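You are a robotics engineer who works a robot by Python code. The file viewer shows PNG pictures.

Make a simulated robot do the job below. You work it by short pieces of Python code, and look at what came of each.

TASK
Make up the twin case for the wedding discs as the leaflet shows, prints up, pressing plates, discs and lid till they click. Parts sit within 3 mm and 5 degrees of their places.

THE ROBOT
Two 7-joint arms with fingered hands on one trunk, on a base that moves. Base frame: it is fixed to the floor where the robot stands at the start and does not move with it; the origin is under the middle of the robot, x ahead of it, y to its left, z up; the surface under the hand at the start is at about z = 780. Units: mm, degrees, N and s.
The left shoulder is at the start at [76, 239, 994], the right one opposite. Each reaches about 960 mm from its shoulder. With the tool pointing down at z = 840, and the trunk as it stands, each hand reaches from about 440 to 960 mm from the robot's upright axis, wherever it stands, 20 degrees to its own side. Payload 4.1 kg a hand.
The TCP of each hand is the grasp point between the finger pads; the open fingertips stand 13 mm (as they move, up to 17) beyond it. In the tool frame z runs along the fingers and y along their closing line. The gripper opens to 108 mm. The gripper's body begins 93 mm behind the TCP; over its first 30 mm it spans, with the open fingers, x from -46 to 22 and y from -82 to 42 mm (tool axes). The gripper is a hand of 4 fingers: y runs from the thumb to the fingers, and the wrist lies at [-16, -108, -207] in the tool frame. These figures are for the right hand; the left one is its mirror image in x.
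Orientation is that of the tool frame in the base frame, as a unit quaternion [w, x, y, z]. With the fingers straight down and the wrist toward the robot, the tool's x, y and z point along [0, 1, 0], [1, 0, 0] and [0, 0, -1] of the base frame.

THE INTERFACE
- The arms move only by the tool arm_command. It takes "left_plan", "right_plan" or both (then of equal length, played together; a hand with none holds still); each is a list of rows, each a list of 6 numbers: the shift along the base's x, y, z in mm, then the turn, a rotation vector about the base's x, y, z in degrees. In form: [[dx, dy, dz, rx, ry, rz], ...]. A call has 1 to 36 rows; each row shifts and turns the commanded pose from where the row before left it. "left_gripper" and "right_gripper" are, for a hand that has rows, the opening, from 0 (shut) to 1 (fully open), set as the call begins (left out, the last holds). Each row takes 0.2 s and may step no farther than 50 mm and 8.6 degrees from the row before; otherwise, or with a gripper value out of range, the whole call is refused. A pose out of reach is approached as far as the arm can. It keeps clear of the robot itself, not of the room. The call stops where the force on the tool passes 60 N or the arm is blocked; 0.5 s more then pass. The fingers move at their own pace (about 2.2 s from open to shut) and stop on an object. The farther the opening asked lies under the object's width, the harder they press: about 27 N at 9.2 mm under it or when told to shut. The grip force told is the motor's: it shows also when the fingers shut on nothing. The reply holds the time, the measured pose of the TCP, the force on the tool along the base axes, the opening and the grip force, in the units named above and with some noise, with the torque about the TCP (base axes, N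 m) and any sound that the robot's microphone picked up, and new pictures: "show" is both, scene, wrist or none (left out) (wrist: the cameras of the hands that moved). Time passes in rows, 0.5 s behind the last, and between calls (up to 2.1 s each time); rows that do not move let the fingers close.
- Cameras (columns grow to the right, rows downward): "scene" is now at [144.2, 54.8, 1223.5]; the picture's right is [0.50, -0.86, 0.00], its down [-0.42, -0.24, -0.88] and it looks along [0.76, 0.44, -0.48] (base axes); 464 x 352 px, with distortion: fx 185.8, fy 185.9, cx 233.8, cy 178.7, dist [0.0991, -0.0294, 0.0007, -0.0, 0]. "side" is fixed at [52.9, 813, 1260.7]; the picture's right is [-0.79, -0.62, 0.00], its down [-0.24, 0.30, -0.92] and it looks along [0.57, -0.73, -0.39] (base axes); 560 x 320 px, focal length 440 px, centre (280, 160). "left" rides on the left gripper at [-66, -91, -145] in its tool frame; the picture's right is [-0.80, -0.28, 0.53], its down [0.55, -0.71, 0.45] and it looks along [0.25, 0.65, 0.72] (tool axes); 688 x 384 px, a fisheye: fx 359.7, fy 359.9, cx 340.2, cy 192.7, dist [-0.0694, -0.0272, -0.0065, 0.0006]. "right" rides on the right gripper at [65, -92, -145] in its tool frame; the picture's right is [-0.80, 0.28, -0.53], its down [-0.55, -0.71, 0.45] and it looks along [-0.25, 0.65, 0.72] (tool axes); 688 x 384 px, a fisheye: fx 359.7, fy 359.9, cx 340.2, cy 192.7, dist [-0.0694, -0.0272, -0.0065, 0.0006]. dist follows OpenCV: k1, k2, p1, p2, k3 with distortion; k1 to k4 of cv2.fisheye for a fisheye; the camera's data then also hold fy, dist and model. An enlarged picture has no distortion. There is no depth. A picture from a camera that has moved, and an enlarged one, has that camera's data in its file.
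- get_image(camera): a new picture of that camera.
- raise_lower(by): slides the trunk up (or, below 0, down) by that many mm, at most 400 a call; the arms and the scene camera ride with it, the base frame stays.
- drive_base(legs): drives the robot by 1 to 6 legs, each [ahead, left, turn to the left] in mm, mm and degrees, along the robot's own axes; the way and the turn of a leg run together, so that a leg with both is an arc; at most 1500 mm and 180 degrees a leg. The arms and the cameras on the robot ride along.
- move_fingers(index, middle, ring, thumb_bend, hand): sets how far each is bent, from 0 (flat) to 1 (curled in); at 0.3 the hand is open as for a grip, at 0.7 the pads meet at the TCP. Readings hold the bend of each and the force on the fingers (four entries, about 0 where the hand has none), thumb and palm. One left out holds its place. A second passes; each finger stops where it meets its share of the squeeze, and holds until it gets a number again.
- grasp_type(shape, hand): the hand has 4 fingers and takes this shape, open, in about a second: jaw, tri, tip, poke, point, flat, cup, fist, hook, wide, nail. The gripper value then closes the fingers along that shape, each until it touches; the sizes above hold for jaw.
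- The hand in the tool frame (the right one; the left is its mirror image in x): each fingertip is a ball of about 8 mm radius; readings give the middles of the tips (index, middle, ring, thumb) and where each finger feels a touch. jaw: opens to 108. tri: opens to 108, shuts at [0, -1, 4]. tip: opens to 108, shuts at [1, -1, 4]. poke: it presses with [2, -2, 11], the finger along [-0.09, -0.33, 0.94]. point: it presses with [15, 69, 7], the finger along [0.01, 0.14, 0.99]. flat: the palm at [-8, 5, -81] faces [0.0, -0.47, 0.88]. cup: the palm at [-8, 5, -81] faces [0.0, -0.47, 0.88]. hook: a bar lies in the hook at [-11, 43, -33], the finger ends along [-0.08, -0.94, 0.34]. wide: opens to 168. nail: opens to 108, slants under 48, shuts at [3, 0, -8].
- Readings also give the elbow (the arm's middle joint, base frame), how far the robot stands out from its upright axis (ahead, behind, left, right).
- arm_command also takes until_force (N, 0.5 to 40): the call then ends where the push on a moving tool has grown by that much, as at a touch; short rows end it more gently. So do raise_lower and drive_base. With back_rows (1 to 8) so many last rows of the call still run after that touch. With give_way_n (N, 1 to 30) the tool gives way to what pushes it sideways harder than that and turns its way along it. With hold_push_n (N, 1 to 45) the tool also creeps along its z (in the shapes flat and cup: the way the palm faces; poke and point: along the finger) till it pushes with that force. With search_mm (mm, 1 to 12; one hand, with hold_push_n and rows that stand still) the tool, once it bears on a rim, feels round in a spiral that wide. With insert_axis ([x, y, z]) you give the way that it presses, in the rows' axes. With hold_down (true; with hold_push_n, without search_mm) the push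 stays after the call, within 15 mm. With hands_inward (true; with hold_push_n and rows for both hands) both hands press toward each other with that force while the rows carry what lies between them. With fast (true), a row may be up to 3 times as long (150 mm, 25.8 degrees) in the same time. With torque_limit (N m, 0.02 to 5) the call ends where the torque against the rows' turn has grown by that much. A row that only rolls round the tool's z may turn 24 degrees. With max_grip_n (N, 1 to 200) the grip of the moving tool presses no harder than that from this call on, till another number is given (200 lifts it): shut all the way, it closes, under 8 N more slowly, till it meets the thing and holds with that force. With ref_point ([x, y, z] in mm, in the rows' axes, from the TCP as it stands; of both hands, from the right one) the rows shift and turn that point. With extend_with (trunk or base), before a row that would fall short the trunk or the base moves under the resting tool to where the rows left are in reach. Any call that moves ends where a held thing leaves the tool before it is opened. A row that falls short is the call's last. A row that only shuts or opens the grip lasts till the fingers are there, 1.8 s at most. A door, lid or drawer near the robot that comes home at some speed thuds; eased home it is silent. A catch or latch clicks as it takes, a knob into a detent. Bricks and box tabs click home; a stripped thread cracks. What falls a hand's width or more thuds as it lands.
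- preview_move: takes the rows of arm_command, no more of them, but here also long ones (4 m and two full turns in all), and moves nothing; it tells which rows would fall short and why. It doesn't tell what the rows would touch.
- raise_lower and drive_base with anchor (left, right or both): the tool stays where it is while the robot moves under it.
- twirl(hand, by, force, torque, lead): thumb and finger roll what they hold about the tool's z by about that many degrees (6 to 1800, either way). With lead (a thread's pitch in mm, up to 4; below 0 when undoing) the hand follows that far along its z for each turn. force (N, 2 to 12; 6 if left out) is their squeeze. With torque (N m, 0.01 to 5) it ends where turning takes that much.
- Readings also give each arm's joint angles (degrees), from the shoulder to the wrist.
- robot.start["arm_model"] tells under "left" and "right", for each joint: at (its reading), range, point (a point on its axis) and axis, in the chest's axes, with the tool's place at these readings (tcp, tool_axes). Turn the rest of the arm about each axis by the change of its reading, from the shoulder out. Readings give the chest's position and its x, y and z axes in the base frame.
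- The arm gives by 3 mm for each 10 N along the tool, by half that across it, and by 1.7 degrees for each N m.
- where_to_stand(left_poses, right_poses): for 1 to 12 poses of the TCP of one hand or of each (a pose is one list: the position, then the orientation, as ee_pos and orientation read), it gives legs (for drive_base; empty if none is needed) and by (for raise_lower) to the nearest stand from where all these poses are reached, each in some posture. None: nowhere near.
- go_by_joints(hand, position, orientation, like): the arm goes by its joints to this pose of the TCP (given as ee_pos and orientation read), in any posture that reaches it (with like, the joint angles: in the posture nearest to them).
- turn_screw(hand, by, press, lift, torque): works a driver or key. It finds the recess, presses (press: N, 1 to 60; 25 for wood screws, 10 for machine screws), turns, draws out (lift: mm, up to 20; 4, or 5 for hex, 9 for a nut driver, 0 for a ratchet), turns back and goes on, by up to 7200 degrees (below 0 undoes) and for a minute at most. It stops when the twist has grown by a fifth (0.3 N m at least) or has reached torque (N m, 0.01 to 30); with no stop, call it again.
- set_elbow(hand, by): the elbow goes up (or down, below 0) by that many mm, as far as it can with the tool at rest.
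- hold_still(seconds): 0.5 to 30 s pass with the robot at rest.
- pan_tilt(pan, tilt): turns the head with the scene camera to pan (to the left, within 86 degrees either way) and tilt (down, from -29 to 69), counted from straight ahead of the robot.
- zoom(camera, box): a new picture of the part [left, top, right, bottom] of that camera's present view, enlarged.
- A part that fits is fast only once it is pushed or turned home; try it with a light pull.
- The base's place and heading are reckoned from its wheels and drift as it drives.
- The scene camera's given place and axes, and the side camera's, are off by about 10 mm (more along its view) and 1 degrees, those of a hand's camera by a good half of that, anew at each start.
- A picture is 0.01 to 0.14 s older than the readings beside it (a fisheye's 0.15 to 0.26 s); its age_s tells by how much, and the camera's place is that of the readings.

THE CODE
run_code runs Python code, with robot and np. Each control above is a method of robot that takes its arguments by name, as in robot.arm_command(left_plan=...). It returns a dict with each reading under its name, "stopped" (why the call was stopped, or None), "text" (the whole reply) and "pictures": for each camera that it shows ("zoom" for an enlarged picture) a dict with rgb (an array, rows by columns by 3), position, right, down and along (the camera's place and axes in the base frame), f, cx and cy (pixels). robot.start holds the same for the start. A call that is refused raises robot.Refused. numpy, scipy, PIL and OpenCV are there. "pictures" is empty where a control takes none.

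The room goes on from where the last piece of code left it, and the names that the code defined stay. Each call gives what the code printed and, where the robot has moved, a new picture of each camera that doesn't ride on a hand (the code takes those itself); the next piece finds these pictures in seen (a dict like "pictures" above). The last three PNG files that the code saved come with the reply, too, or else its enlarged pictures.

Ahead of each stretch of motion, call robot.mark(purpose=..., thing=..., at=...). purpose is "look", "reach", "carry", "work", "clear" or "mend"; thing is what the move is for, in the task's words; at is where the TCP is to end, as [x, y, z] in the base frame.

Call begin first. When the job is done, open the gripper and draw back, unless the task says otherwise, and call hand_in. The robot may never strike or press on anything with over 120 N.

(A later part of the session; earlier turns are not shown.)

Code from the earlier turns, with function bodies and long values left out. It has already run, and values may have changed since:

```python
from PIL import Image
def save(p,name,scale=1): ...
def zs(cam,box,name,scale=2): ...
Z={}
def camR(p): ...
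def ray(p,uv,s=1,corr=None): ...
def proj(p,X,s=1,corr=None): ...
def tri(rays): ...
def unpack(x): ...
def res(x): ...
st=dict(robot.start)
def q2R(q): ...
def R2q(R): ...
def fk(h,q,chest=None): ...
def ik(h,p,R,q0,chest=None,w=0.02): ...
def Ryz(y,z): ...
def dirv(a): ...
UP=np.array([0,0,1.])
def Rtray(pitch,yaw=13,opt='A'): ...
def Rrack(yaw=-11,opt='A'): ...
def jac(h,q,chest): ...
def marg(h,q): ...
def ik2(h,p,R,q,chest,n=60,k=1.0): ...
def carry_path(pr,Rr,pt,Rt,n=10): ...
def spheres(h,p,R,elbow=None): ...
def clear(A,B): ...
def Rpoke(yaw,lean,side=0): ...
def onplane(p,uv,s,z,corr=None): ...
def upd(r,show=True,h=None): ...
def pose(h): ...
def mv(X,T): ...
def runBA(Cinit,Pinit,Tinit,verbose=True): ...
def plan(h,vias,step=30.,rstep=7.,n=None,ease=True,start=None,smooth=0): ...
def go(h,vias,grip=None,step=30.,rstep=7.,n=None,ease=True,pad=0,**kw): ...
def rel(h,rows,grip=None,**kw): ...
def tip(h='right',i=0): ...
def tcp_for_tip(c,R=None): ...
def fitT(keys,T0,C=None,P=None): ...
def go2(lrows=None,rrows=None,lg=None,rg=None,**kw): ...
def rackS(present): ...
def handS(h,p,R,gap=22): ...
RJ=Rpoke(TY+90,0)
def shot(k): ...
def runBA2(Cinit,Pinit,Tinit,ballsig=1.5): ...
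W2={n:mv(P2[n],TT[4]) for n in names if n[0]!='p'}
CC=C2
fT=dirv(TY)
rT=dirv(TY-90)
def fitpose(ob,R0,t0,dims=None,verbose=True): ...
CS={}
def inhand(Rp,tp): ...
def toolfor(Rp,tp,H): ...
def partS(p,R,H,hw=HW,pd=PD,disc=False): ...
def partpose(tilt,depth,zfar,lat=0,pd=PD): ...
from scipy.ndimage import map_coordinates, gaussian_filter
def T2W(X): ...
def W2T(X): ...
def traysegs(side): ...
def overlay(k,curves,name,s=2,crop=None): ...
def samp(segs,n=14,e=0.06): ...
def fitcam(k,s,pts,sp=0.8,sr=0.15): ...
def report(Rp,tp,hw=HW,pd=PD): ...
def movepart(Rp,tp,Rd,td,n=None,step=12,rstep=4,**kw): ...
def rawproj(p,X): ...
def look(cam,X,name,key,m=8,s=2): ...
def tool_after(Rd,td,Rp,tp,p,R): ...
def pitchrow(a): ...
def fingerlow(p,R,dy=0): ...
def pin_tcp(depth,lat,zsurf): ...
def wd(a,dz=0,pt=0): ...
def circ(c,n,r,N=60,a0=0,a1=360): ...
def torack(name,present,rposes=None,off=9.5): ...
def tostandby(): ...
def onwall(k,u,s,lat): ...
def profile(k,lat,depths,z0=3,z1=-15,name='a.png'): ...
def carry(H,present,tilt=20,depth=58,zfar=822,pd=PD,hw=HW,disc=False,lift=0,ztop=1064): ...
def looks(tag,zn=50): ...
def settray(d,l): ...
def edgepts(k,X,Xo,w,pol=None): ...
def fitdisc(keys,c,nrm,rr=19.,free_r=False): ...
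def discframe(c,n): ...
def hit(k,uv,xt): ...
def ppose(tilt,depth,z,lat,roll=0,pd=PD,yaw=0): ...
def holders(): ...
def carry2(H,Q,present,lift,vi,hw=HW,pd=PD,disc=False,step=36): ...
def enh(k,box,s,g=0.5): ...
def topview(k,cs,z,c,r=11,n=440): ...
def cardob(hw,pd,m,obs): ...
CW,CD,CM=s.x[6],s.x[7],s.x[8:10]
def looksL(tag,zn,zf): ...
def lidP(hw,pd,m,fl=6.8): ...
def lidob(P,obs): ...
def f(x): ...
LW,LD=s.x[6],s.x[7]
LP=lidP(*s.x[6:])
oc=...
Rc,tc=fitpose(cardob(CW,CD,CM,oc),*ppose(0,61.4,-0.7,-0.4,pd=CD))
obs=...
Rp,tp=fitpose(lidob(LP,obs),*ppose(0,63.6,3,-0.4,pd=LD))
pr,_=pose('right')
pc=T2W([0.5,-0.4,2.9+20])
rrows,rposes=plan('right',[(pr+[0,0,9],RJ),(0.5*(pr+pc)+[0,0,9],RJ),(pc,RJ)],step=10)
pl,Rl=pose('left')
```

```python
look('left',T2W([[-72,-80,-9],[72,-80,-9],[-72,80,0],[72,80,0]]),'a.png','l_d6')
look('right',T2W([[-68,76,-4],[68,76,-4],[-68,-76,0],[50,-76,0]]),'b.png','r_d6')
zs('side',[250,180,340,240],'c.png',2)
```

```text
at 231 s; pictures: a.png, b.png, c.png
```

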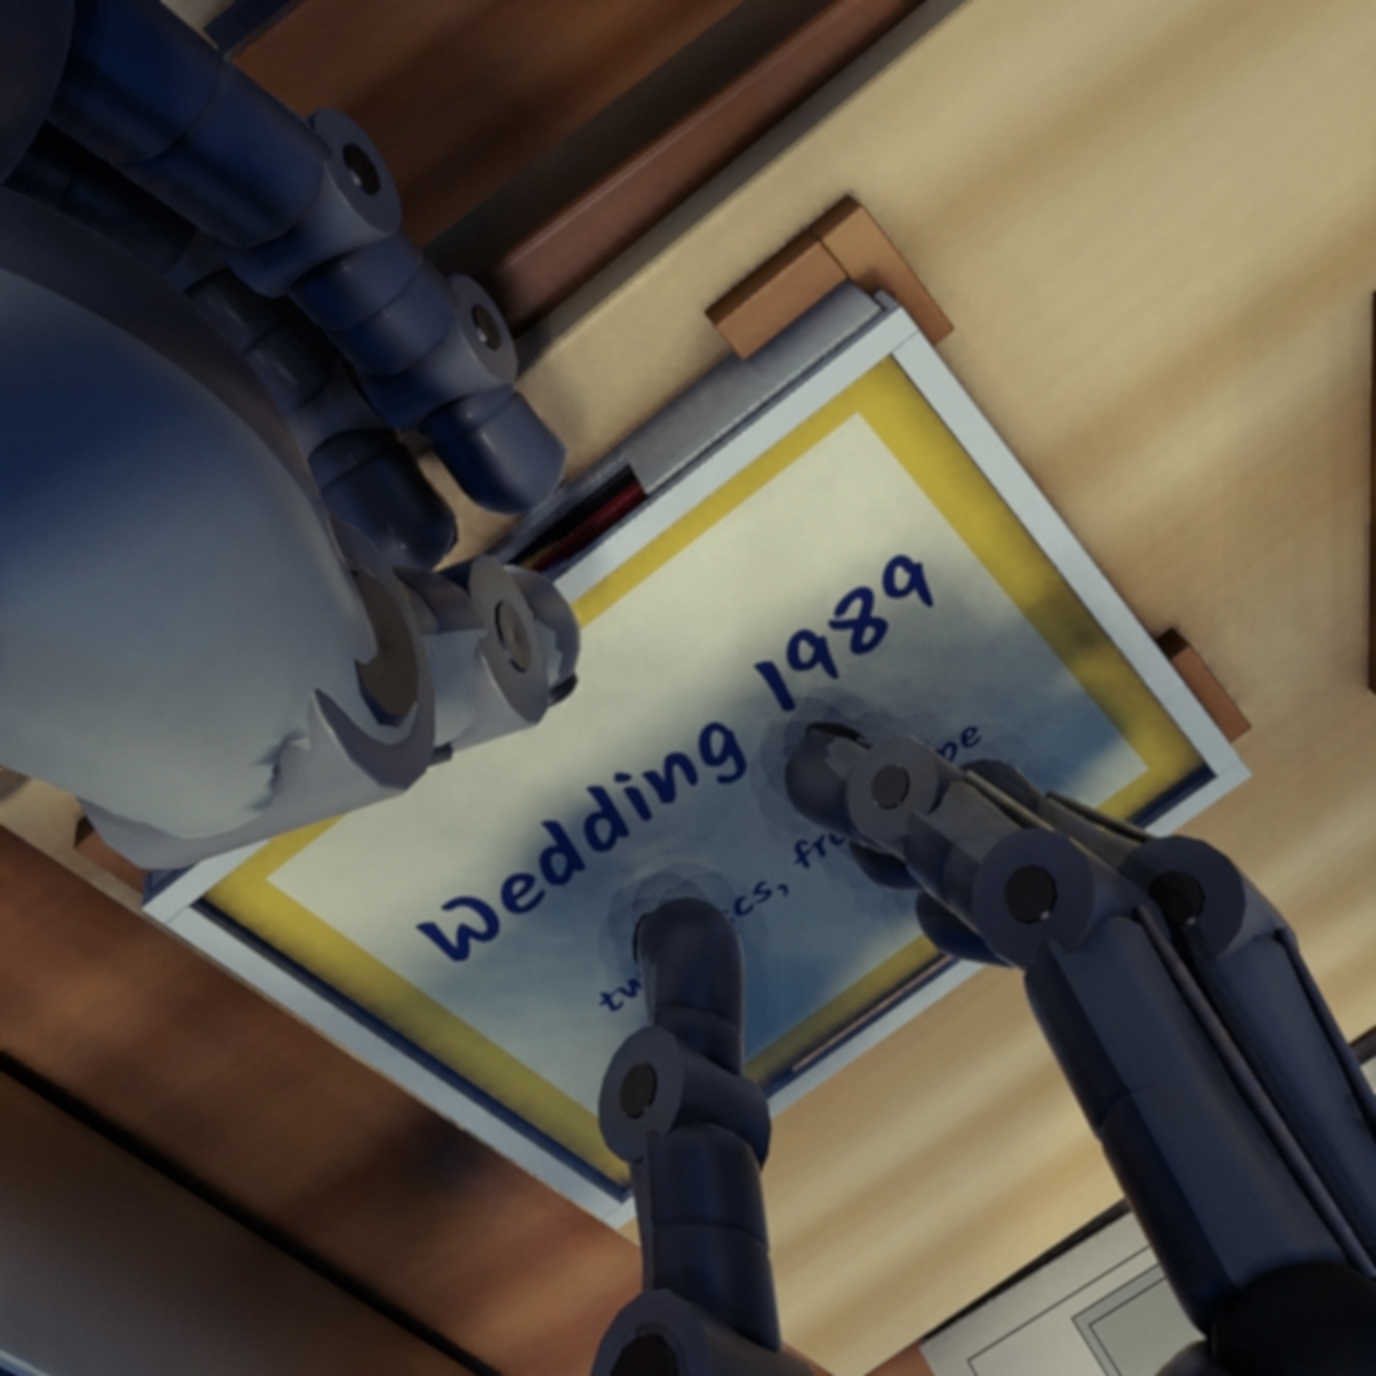

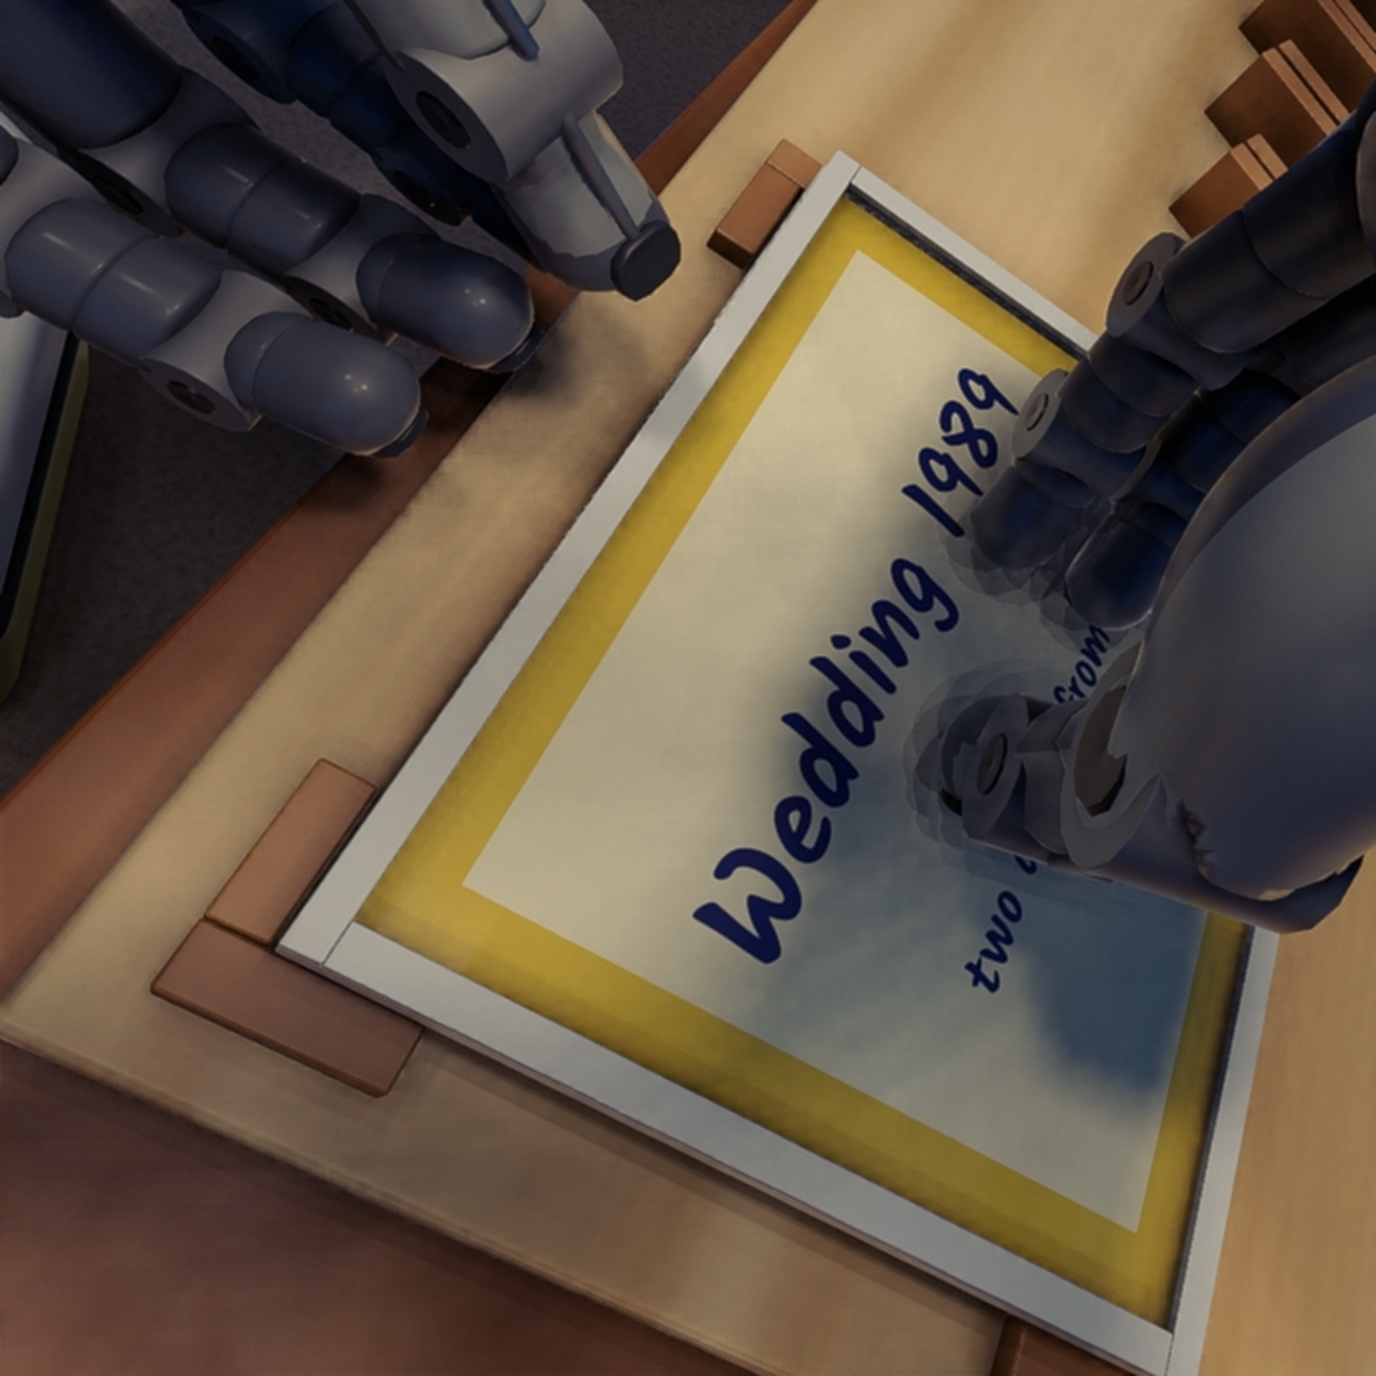

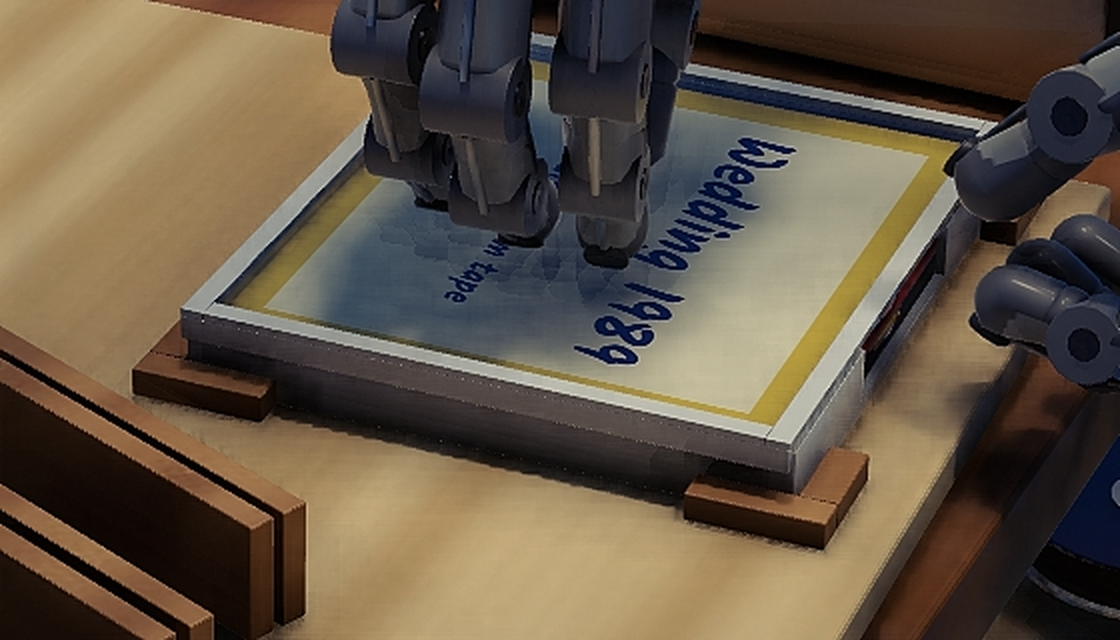

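```python
look('left',T2W([[-66,-74,-8],[-58,-74,5],[-66,-55,-8],[-58,-55,5]]),'a.png','l_d6c',s=1,m=2)
look('left',T2W([[-66,-40,-12],[-58,-40,5],[-66,-18,-12],[-58,-18,5]]),'b.png','l_d6n',s=1,m=2)
Z['s_d6']=zs('side',[305,200,335,232],'c.png',2)
```

```text
at 231 s; pictures: a.png, b.png, c.png
```

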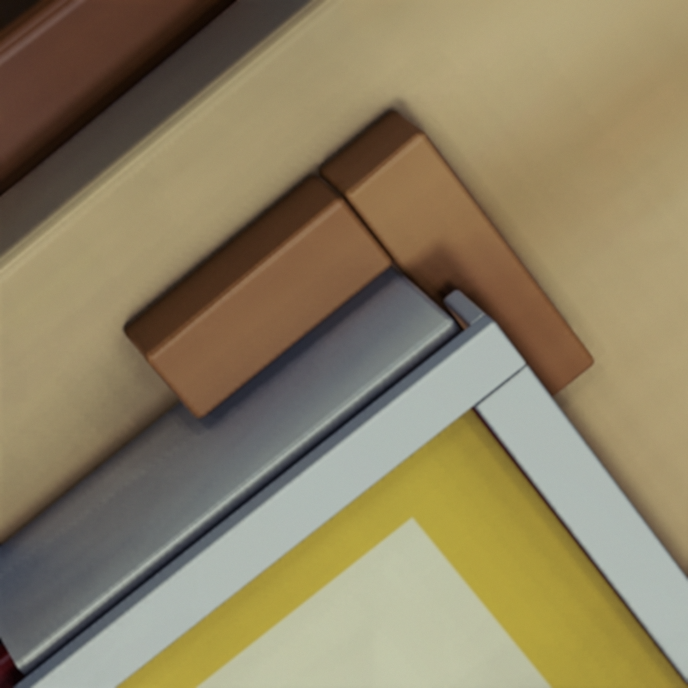

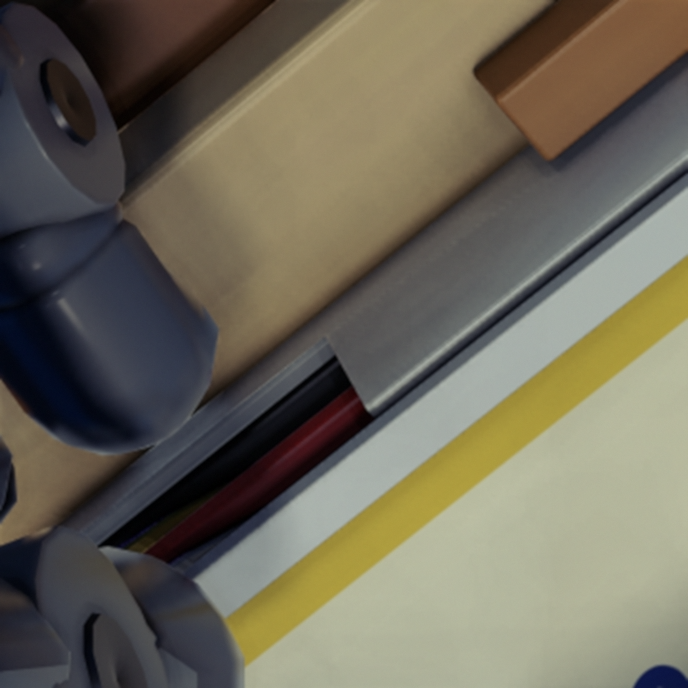

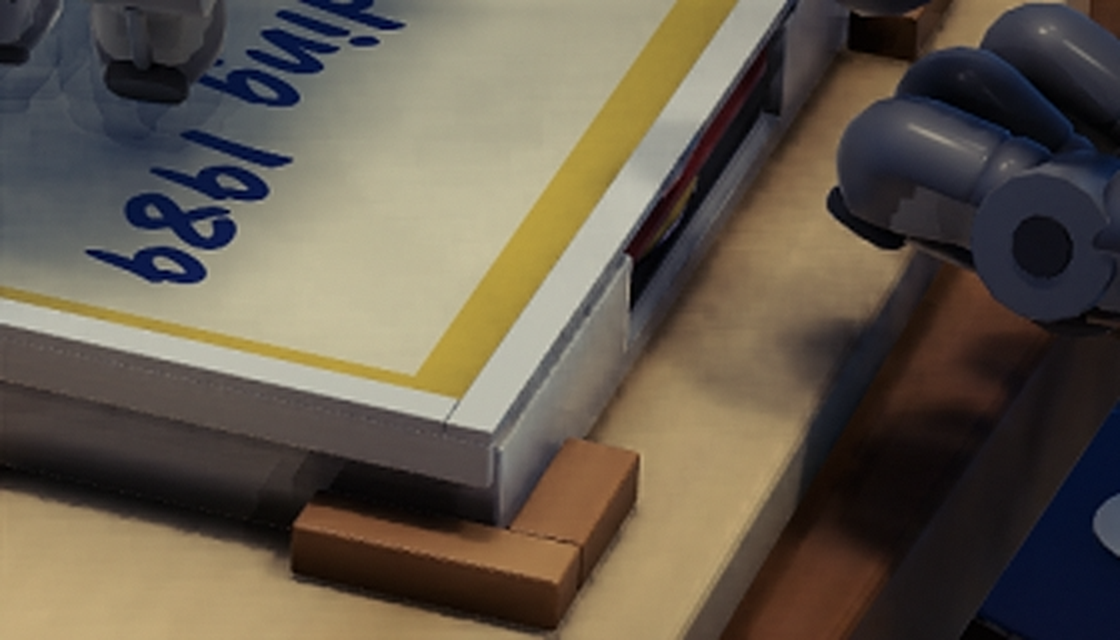

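```python
def unwrap(k,cs,lats,z0=6,z1=-14,depth=-62.45,res=0.04):
    ll=np.arange(lats[0],lats[1],res); zz=np.arange(z0,z1,-res)
    X=T2W(np.stack(np.broadcast_arrays(depth,ll[None,:],zz[:,None]),-1)); u=proj(Z[k],X,1,cs)-0.5
    im=np.stack([map_coordinates(Z[k]['rgb'][...,c].astype(float),[u[...,1],u[...,0]],order=3,mode='nearest') for c in range(3)],-1)
    im=np.clip(255*(np.clip(im,0,255)/200)**0.8,0,255).astype(np.uint8)
    for z in np.arange(np.ceil(z1)+1,z0): im[int((z0-z)/res),:(40 if z%5==0 else 15)]=[255,0,0]
    return im
fitcam('l_d6',2,{'unl':(858,412),'ufl':(1149,768),'unr':(267,879)})
a=unwrap('l_d6c',CS['l_d6'],(-78,-56)); b=unwrap('l_d6n',CS['l_d6'],(-40,-18)); c=unwrap('l_c3',CS['l_c3'],(-78,-56)); d=unwrap('l_c3',CS['l_c3'],(-40,-18))
Image.fromarray(np.vstack([np.hstack([a,b]),np.hstack([c,d])])).save('a.png')
print(W2T(Z['l_d6c']['position']))
```

```text
l_d6 cam [0.19, -1.7, 3.29, 0.12, 0.18, 0.25] res [[-1, 0], [0, 2], [1, -4]]
[-184.9  -54.3  173.5]
at 231 s; pictures: a.png
```

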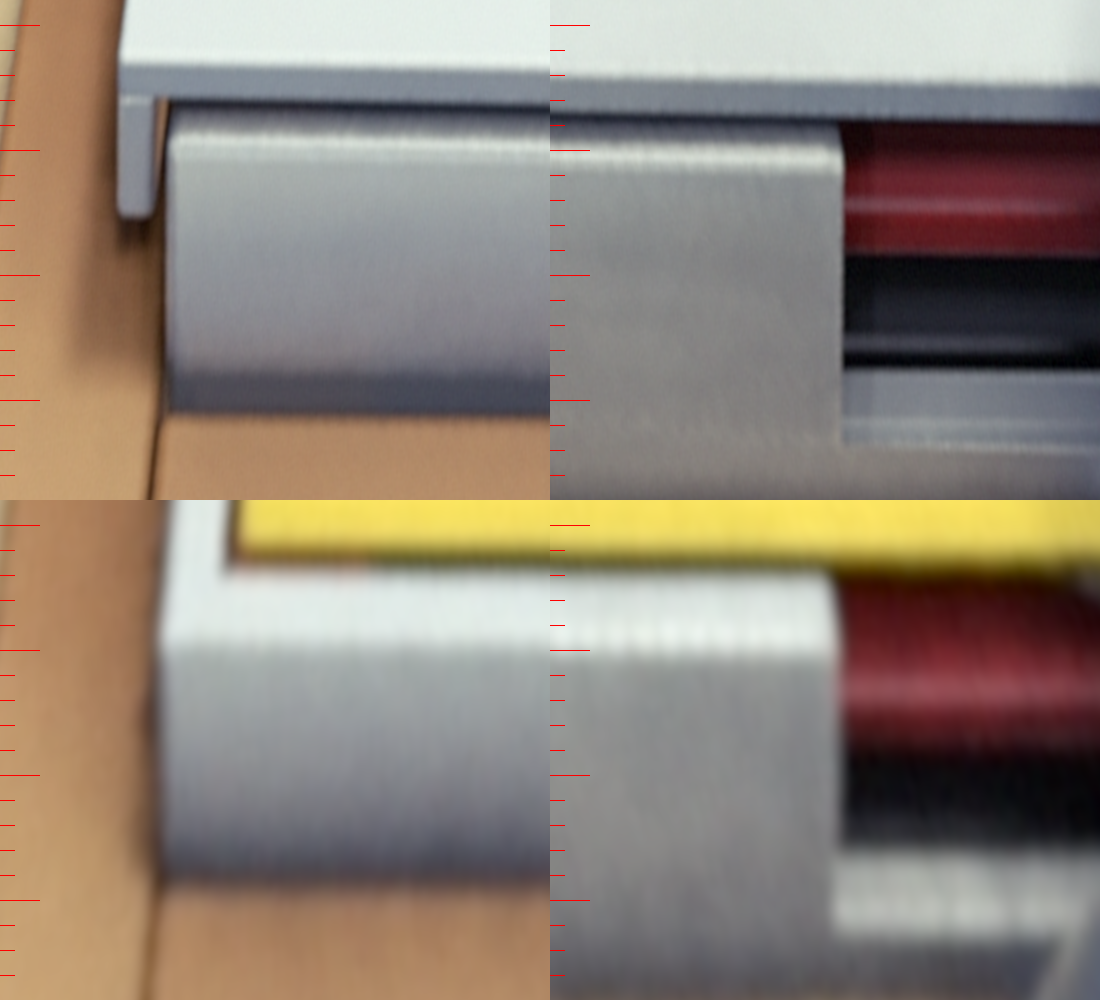

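```python
def jac(k,X,s,cs):
    u0=proj(Z[k],X[None],s,cs)[0]; return np.column_stack([proj(Z[k],(X+d)[None],s,cs)[0]-u0 for d in (fT,rT,UP)]),u0
X0=W2['uNL']
Js,us=jac('s_d6',X0,2,CC['d']); print(Js.round(2),us)
Js2,us2=jac('s_d6',X0,2,CC['s']); print(Js2.round(2),us2)
im=Image.fromarray(Z['s_d6']['rgb'].astype(np.uint8)).crop((225,200,275,270)).resize((800,1120),Image.BICUBIC)
Image.fromarray((255*(np.asarray(im)/255.)**0.7).astype(np.uint8)).save('a.png')
Z['s_d6f']=zs('side',[252,205,275,225],'b.png',2)
```

```text
[[-9.5  3.1  0.5]
 [-2.1 -4.7 -8.7]] [500.  447.1]
[[-9.4  3.   0.3]
 [-1.9 -4.7 -8.5]] [282.4 345.1]
at 231 s; pictures: a.png, b.png
```

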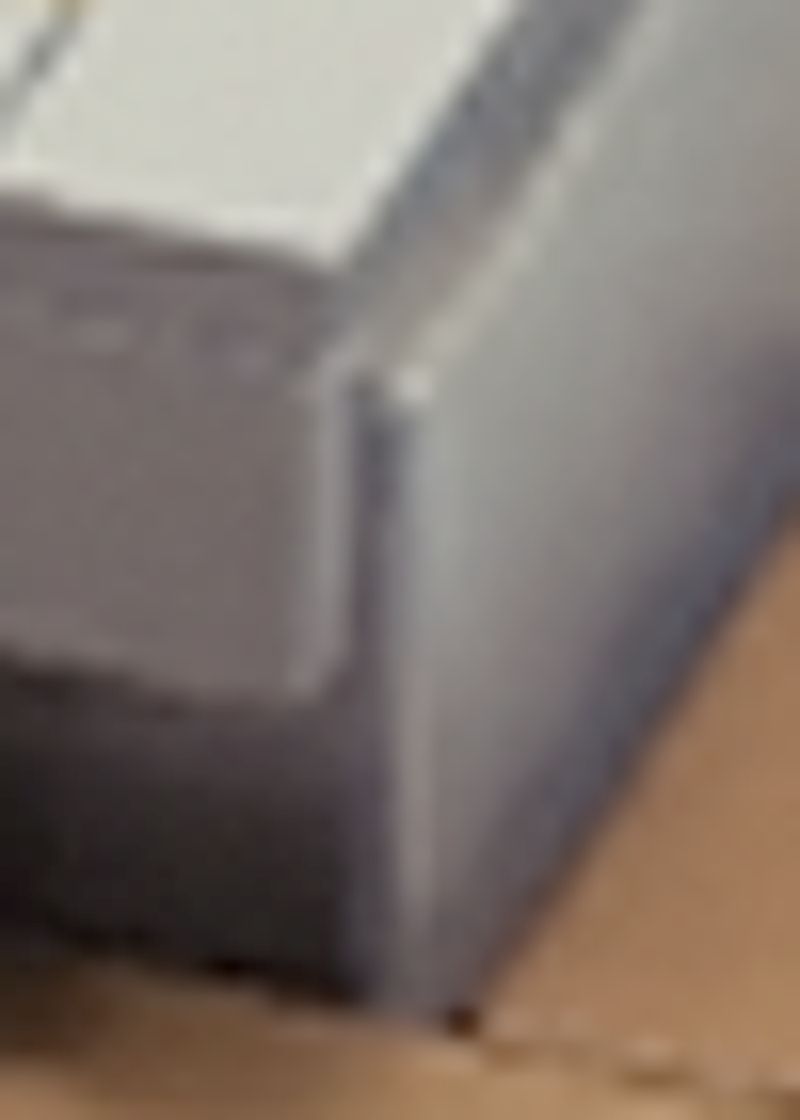

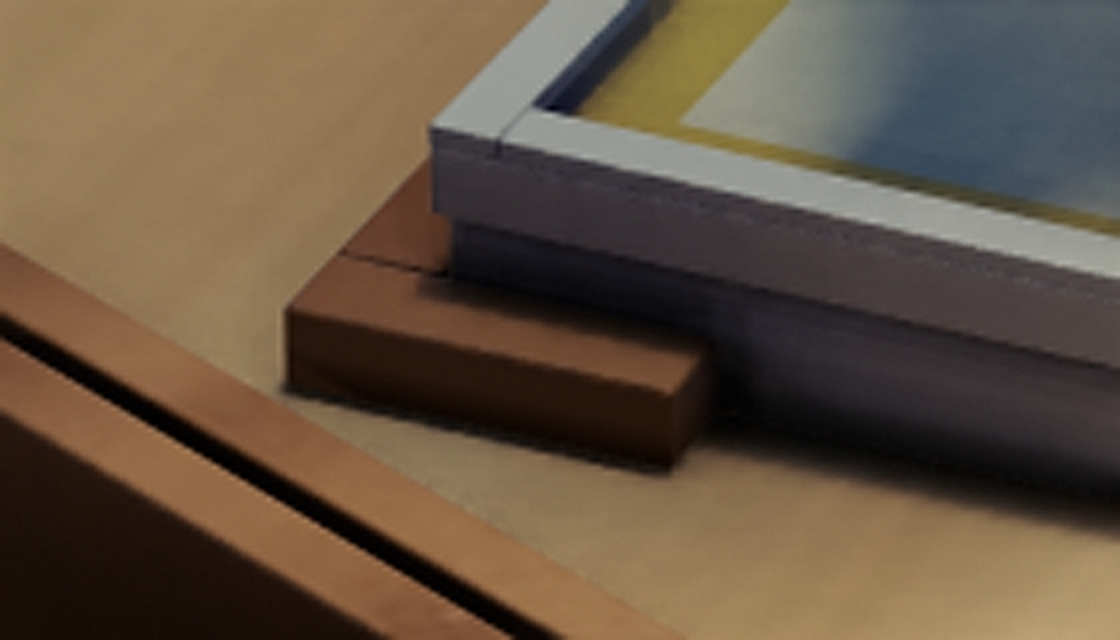

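```python
robot.mark(purpose='work',thing='lid',at=T2W([0.5,0,13]).tolist())
r=rel('right',[[0,0,0]]*7,hold_push_n=40,hold_down=True)
print([W2T(tip('right',i)).round(1).tolist() for i in range(4)])
look('left',T2W([[-66,-74,-8],[-58,-74,5],[-66,-55,-8],[-58,-55,5]]),'a.png','l_d7c',s=1,m=2)
Z['s_d7']=zs('side',[305,200,335,232],'b.png',2)
Z['s_d7f']=zs('side',[252,205,275,225],'c.png',2)
```

```text
t 233.0 stopped: None
  right [548.5, 109.7, 822.0] F [-0.4, -1.8, 40.8] gap 21.7 grip 0.0 ff [13.3, 0.8, 0.2, 0.1, 26.0, 0.0] q [98, 34, -96, 81, -41, 48, 120]
  > right joints allow a turn about the tool's z of: [80.0, -260.0]
[[-7.9, -19.4, 12.0], [10.2, -20.5, 12.1], [27.3, -21.2, 15.9], [1.4, 17.6, 13.6]]
at 233 s; pictures: scene, side, a.png, b.png, c.png
```

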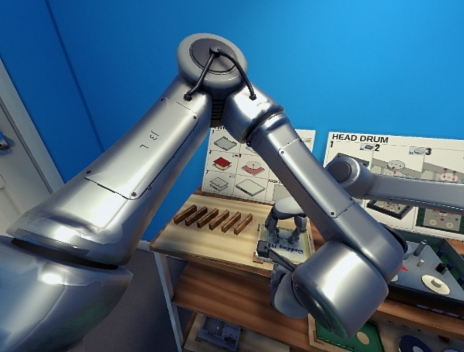

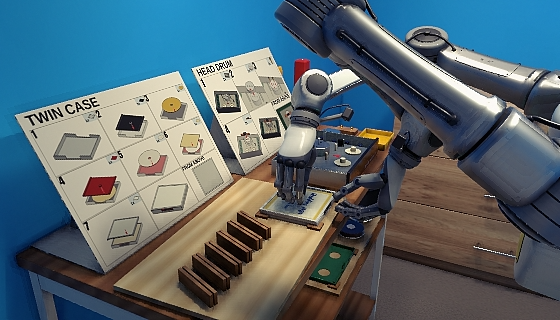

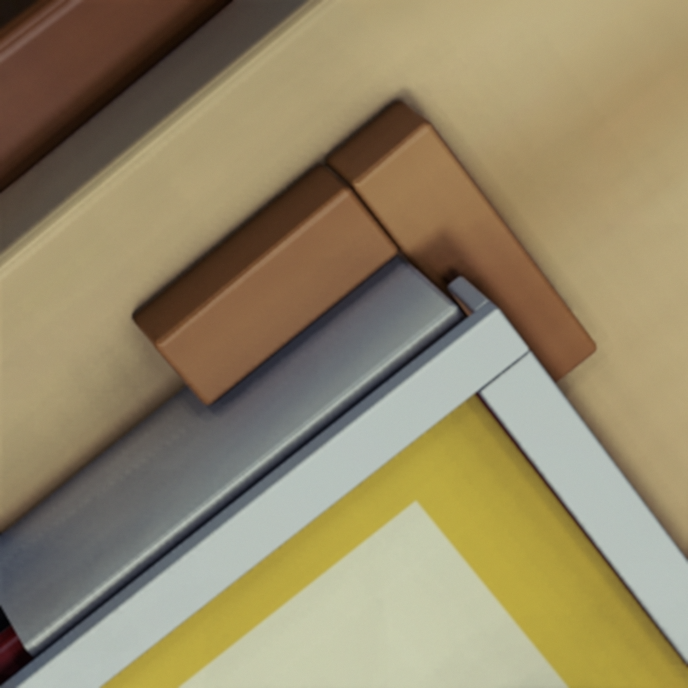

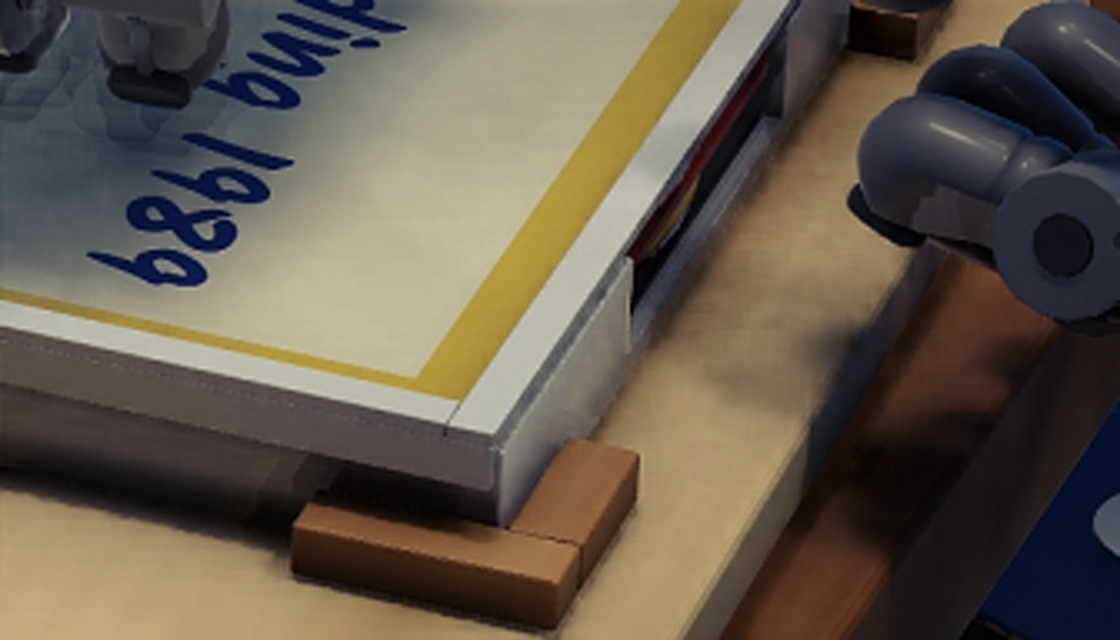

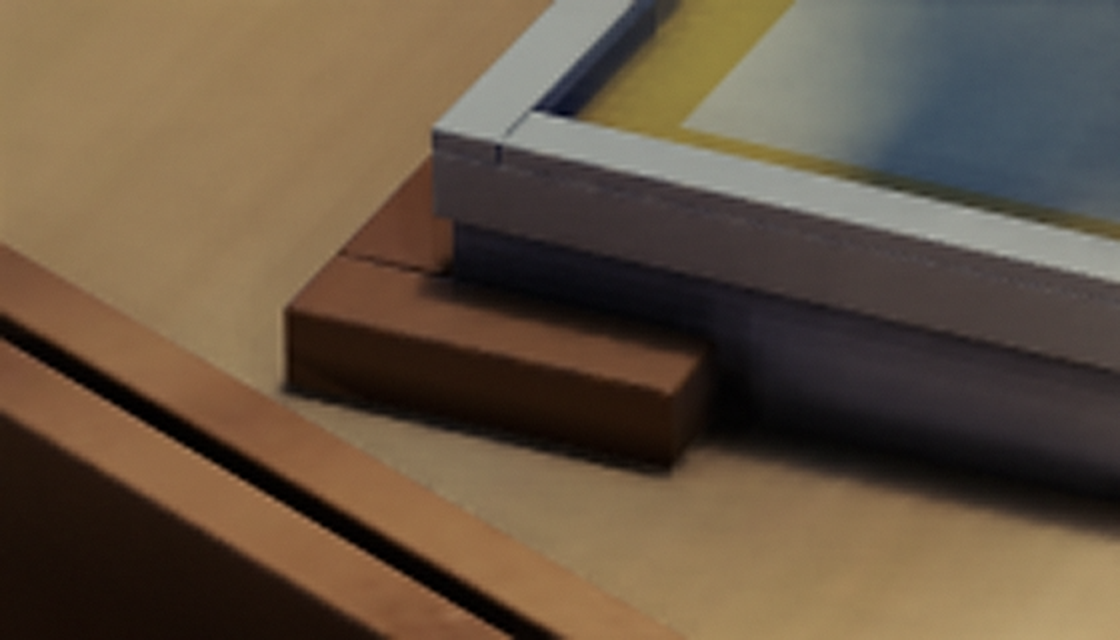

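```python
pr,_=pose('right')
robot.mark(purpose='work',thing='lid',at=(pr-2*fT).tolist())
r=rel('right',[[0,0,0]]*3+[list(-0.8*fT)]*3+[[0,0,0]],hold_push_n=3)
print([W2T(tip('right',i)).round(1).tolist() for i in range(4)])
```

```text
t 234.9 stopped: None
  right [547.9, 108.2, 822.5] F [0.5, -0.1, 4.0] gap 22.0 grip 0.0 ff [2.1, 0.0, 0.0, 0.1, 2.3, 0.0] q [99, 34, -96, 83, -41, 48, 120]
  > right joints allow a turn about the tool's z of: [60.0, -220.0]
[[-10.3, -20.7, 11.4], [8.3, -19.5, 12.4], [26.3, -20.0, 16.4], [0.7, 21.2, 13.7]]
at 235 s; pictures: scene, side
```

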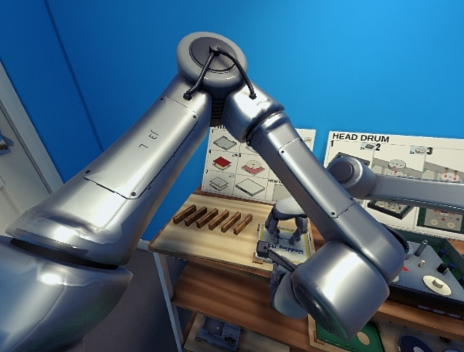

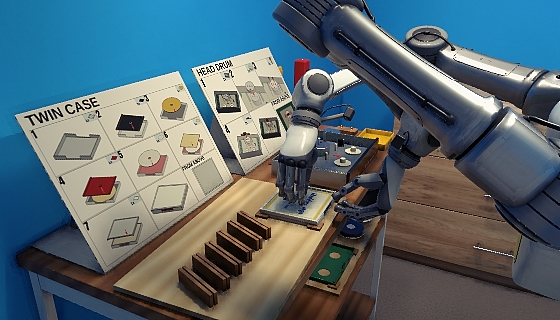

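```python
look('left',T2W([[-66,-74,-8],[-58,-74,5],[-66,-55,-8],[-58,-55,5]]),'a.png','l_d8c',s=1,m=2)
Z['s_d8']=zs('side',[305,200,335,232],'b.png',2)
Z['s_d8f']=zs('side',[250,185,300,225],'c.png',2)
```

```text
at 235 s; pictures: a.png, b.png, c.png
```

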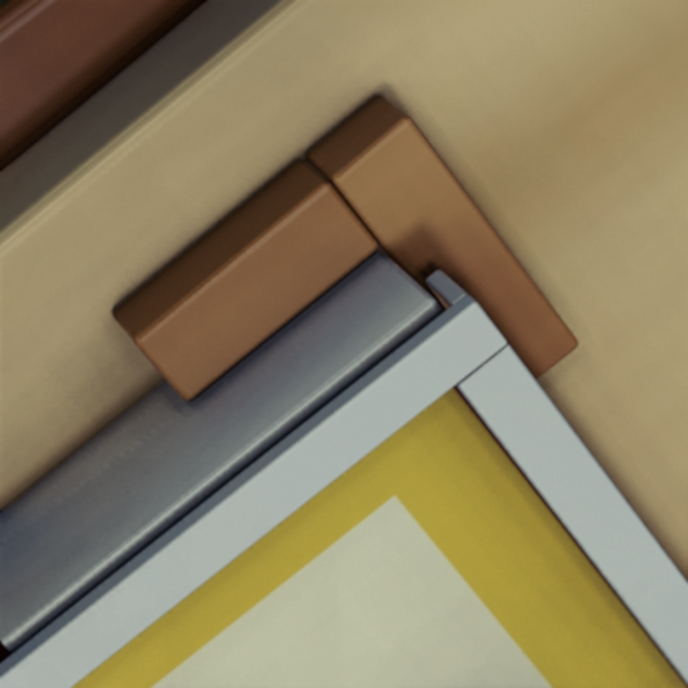

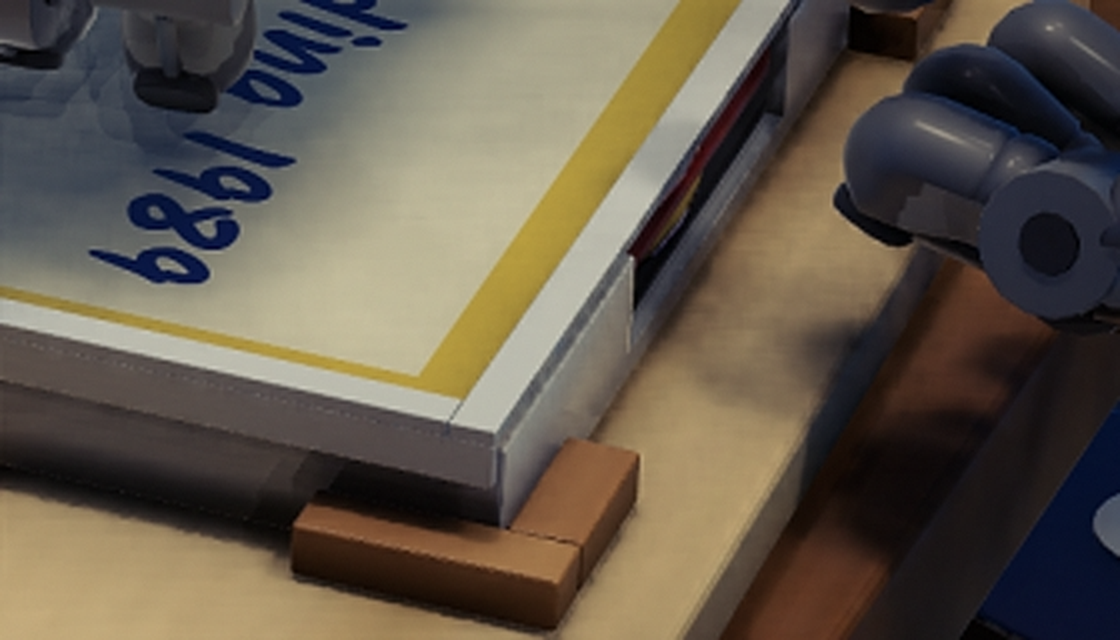

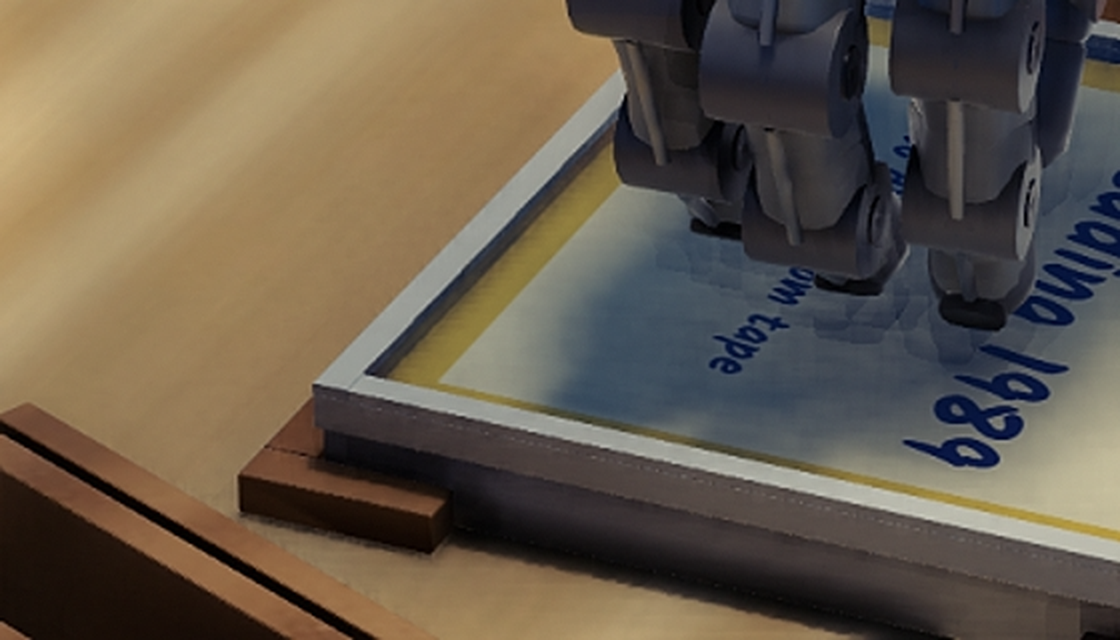

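```python
ti=RJ@np.array(st['right_fingertips'][0]); pr,_=pose('right')
e1=T2W([78,-39,21])-ti; e2=T2W([78,-39,0.5])-ti
rrows,rposes=plan('right',[(pr+[0,0,9],RJ),(0.5*(pr+e1)+[0,0,7],RJ),(e1,RJ),(e2,RJ)],step=16)
print([W2T(p+ti).round(0).tolist() for p,R in rposes])
print([W2T(e2+RJ@np.array(t)).round(1).tolist() for t in st['right_fingertips']])
print(robot.preview_move(right_plan=rrows)['text'].split('\n')[0])
robot.mark(purpose='reach',thing='lid',at=e2.tolist())
r=rel('right',rrows)
print([W2T(tip('right',i)).round(1).tolist() for i in range(4)])
```

```text
[[-10.0, -21.0, 12.0], [-10.0, -21.0, 20.0], [-5.0, -22.0, 22.0], [13.0, -26.0, 23.0], [32.0, -30.0, 23.0], [50.0, -33.0, 23.0], [69.0, -37.0, 22.0], [78.0, -39.0, 21.0], [78.0, -39.0, 10.0], [78.0, -39.0, 0.0]]
[[78.0, -39.0, 0.5], [96.6, -37.6, 1.4], [114.6, -38.1, 5.3], [88.8, 3.0, 2.6]]
every row is in reach
t 237.2 stopped: None
  right [626.4, 151.3, 809.1] F [0.1, 0.8, -0.3] gap 20.1 grip 0.1 ff [0.0, 0.1, 0.0, 0.1, 0.1, 0.0] q [96, 22, -96, 57, -35, 58, 110]
  > right joints allow a turn about the tool's z of: [70.0, -30.0]
[[77.1, -39.9, -2.0], [95.6, -39.6, -1.0], [113.6, -40.1, 2.8], [87.3, -1.9, 0.4]]
at 237 s; pictures: scene, side
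```

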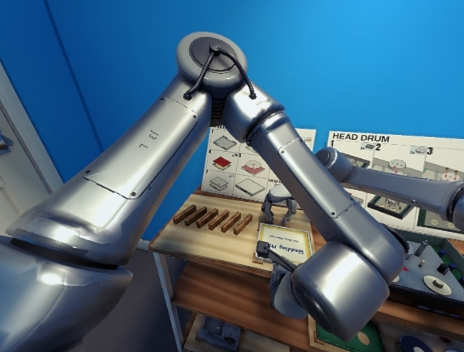

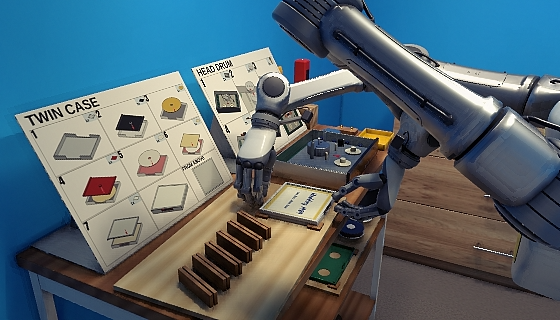

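```python
Z['s_d9f']=zs('side',[245,185,290,222],'a.png',2)
look('right',T2W([[-68,76,-9],[70,76,-9],[-68,-76,0],[70,-76,0]]),'b.png','r_d9')
look('left',T2W([[-66,74,-8],[-58,74,5],[-66,55,-8],[-58,55,5]]),'c.png','l_d9r',s=1,m=2)
```

```text
at 237 s; pictures: a.png, b.png, c.png
```

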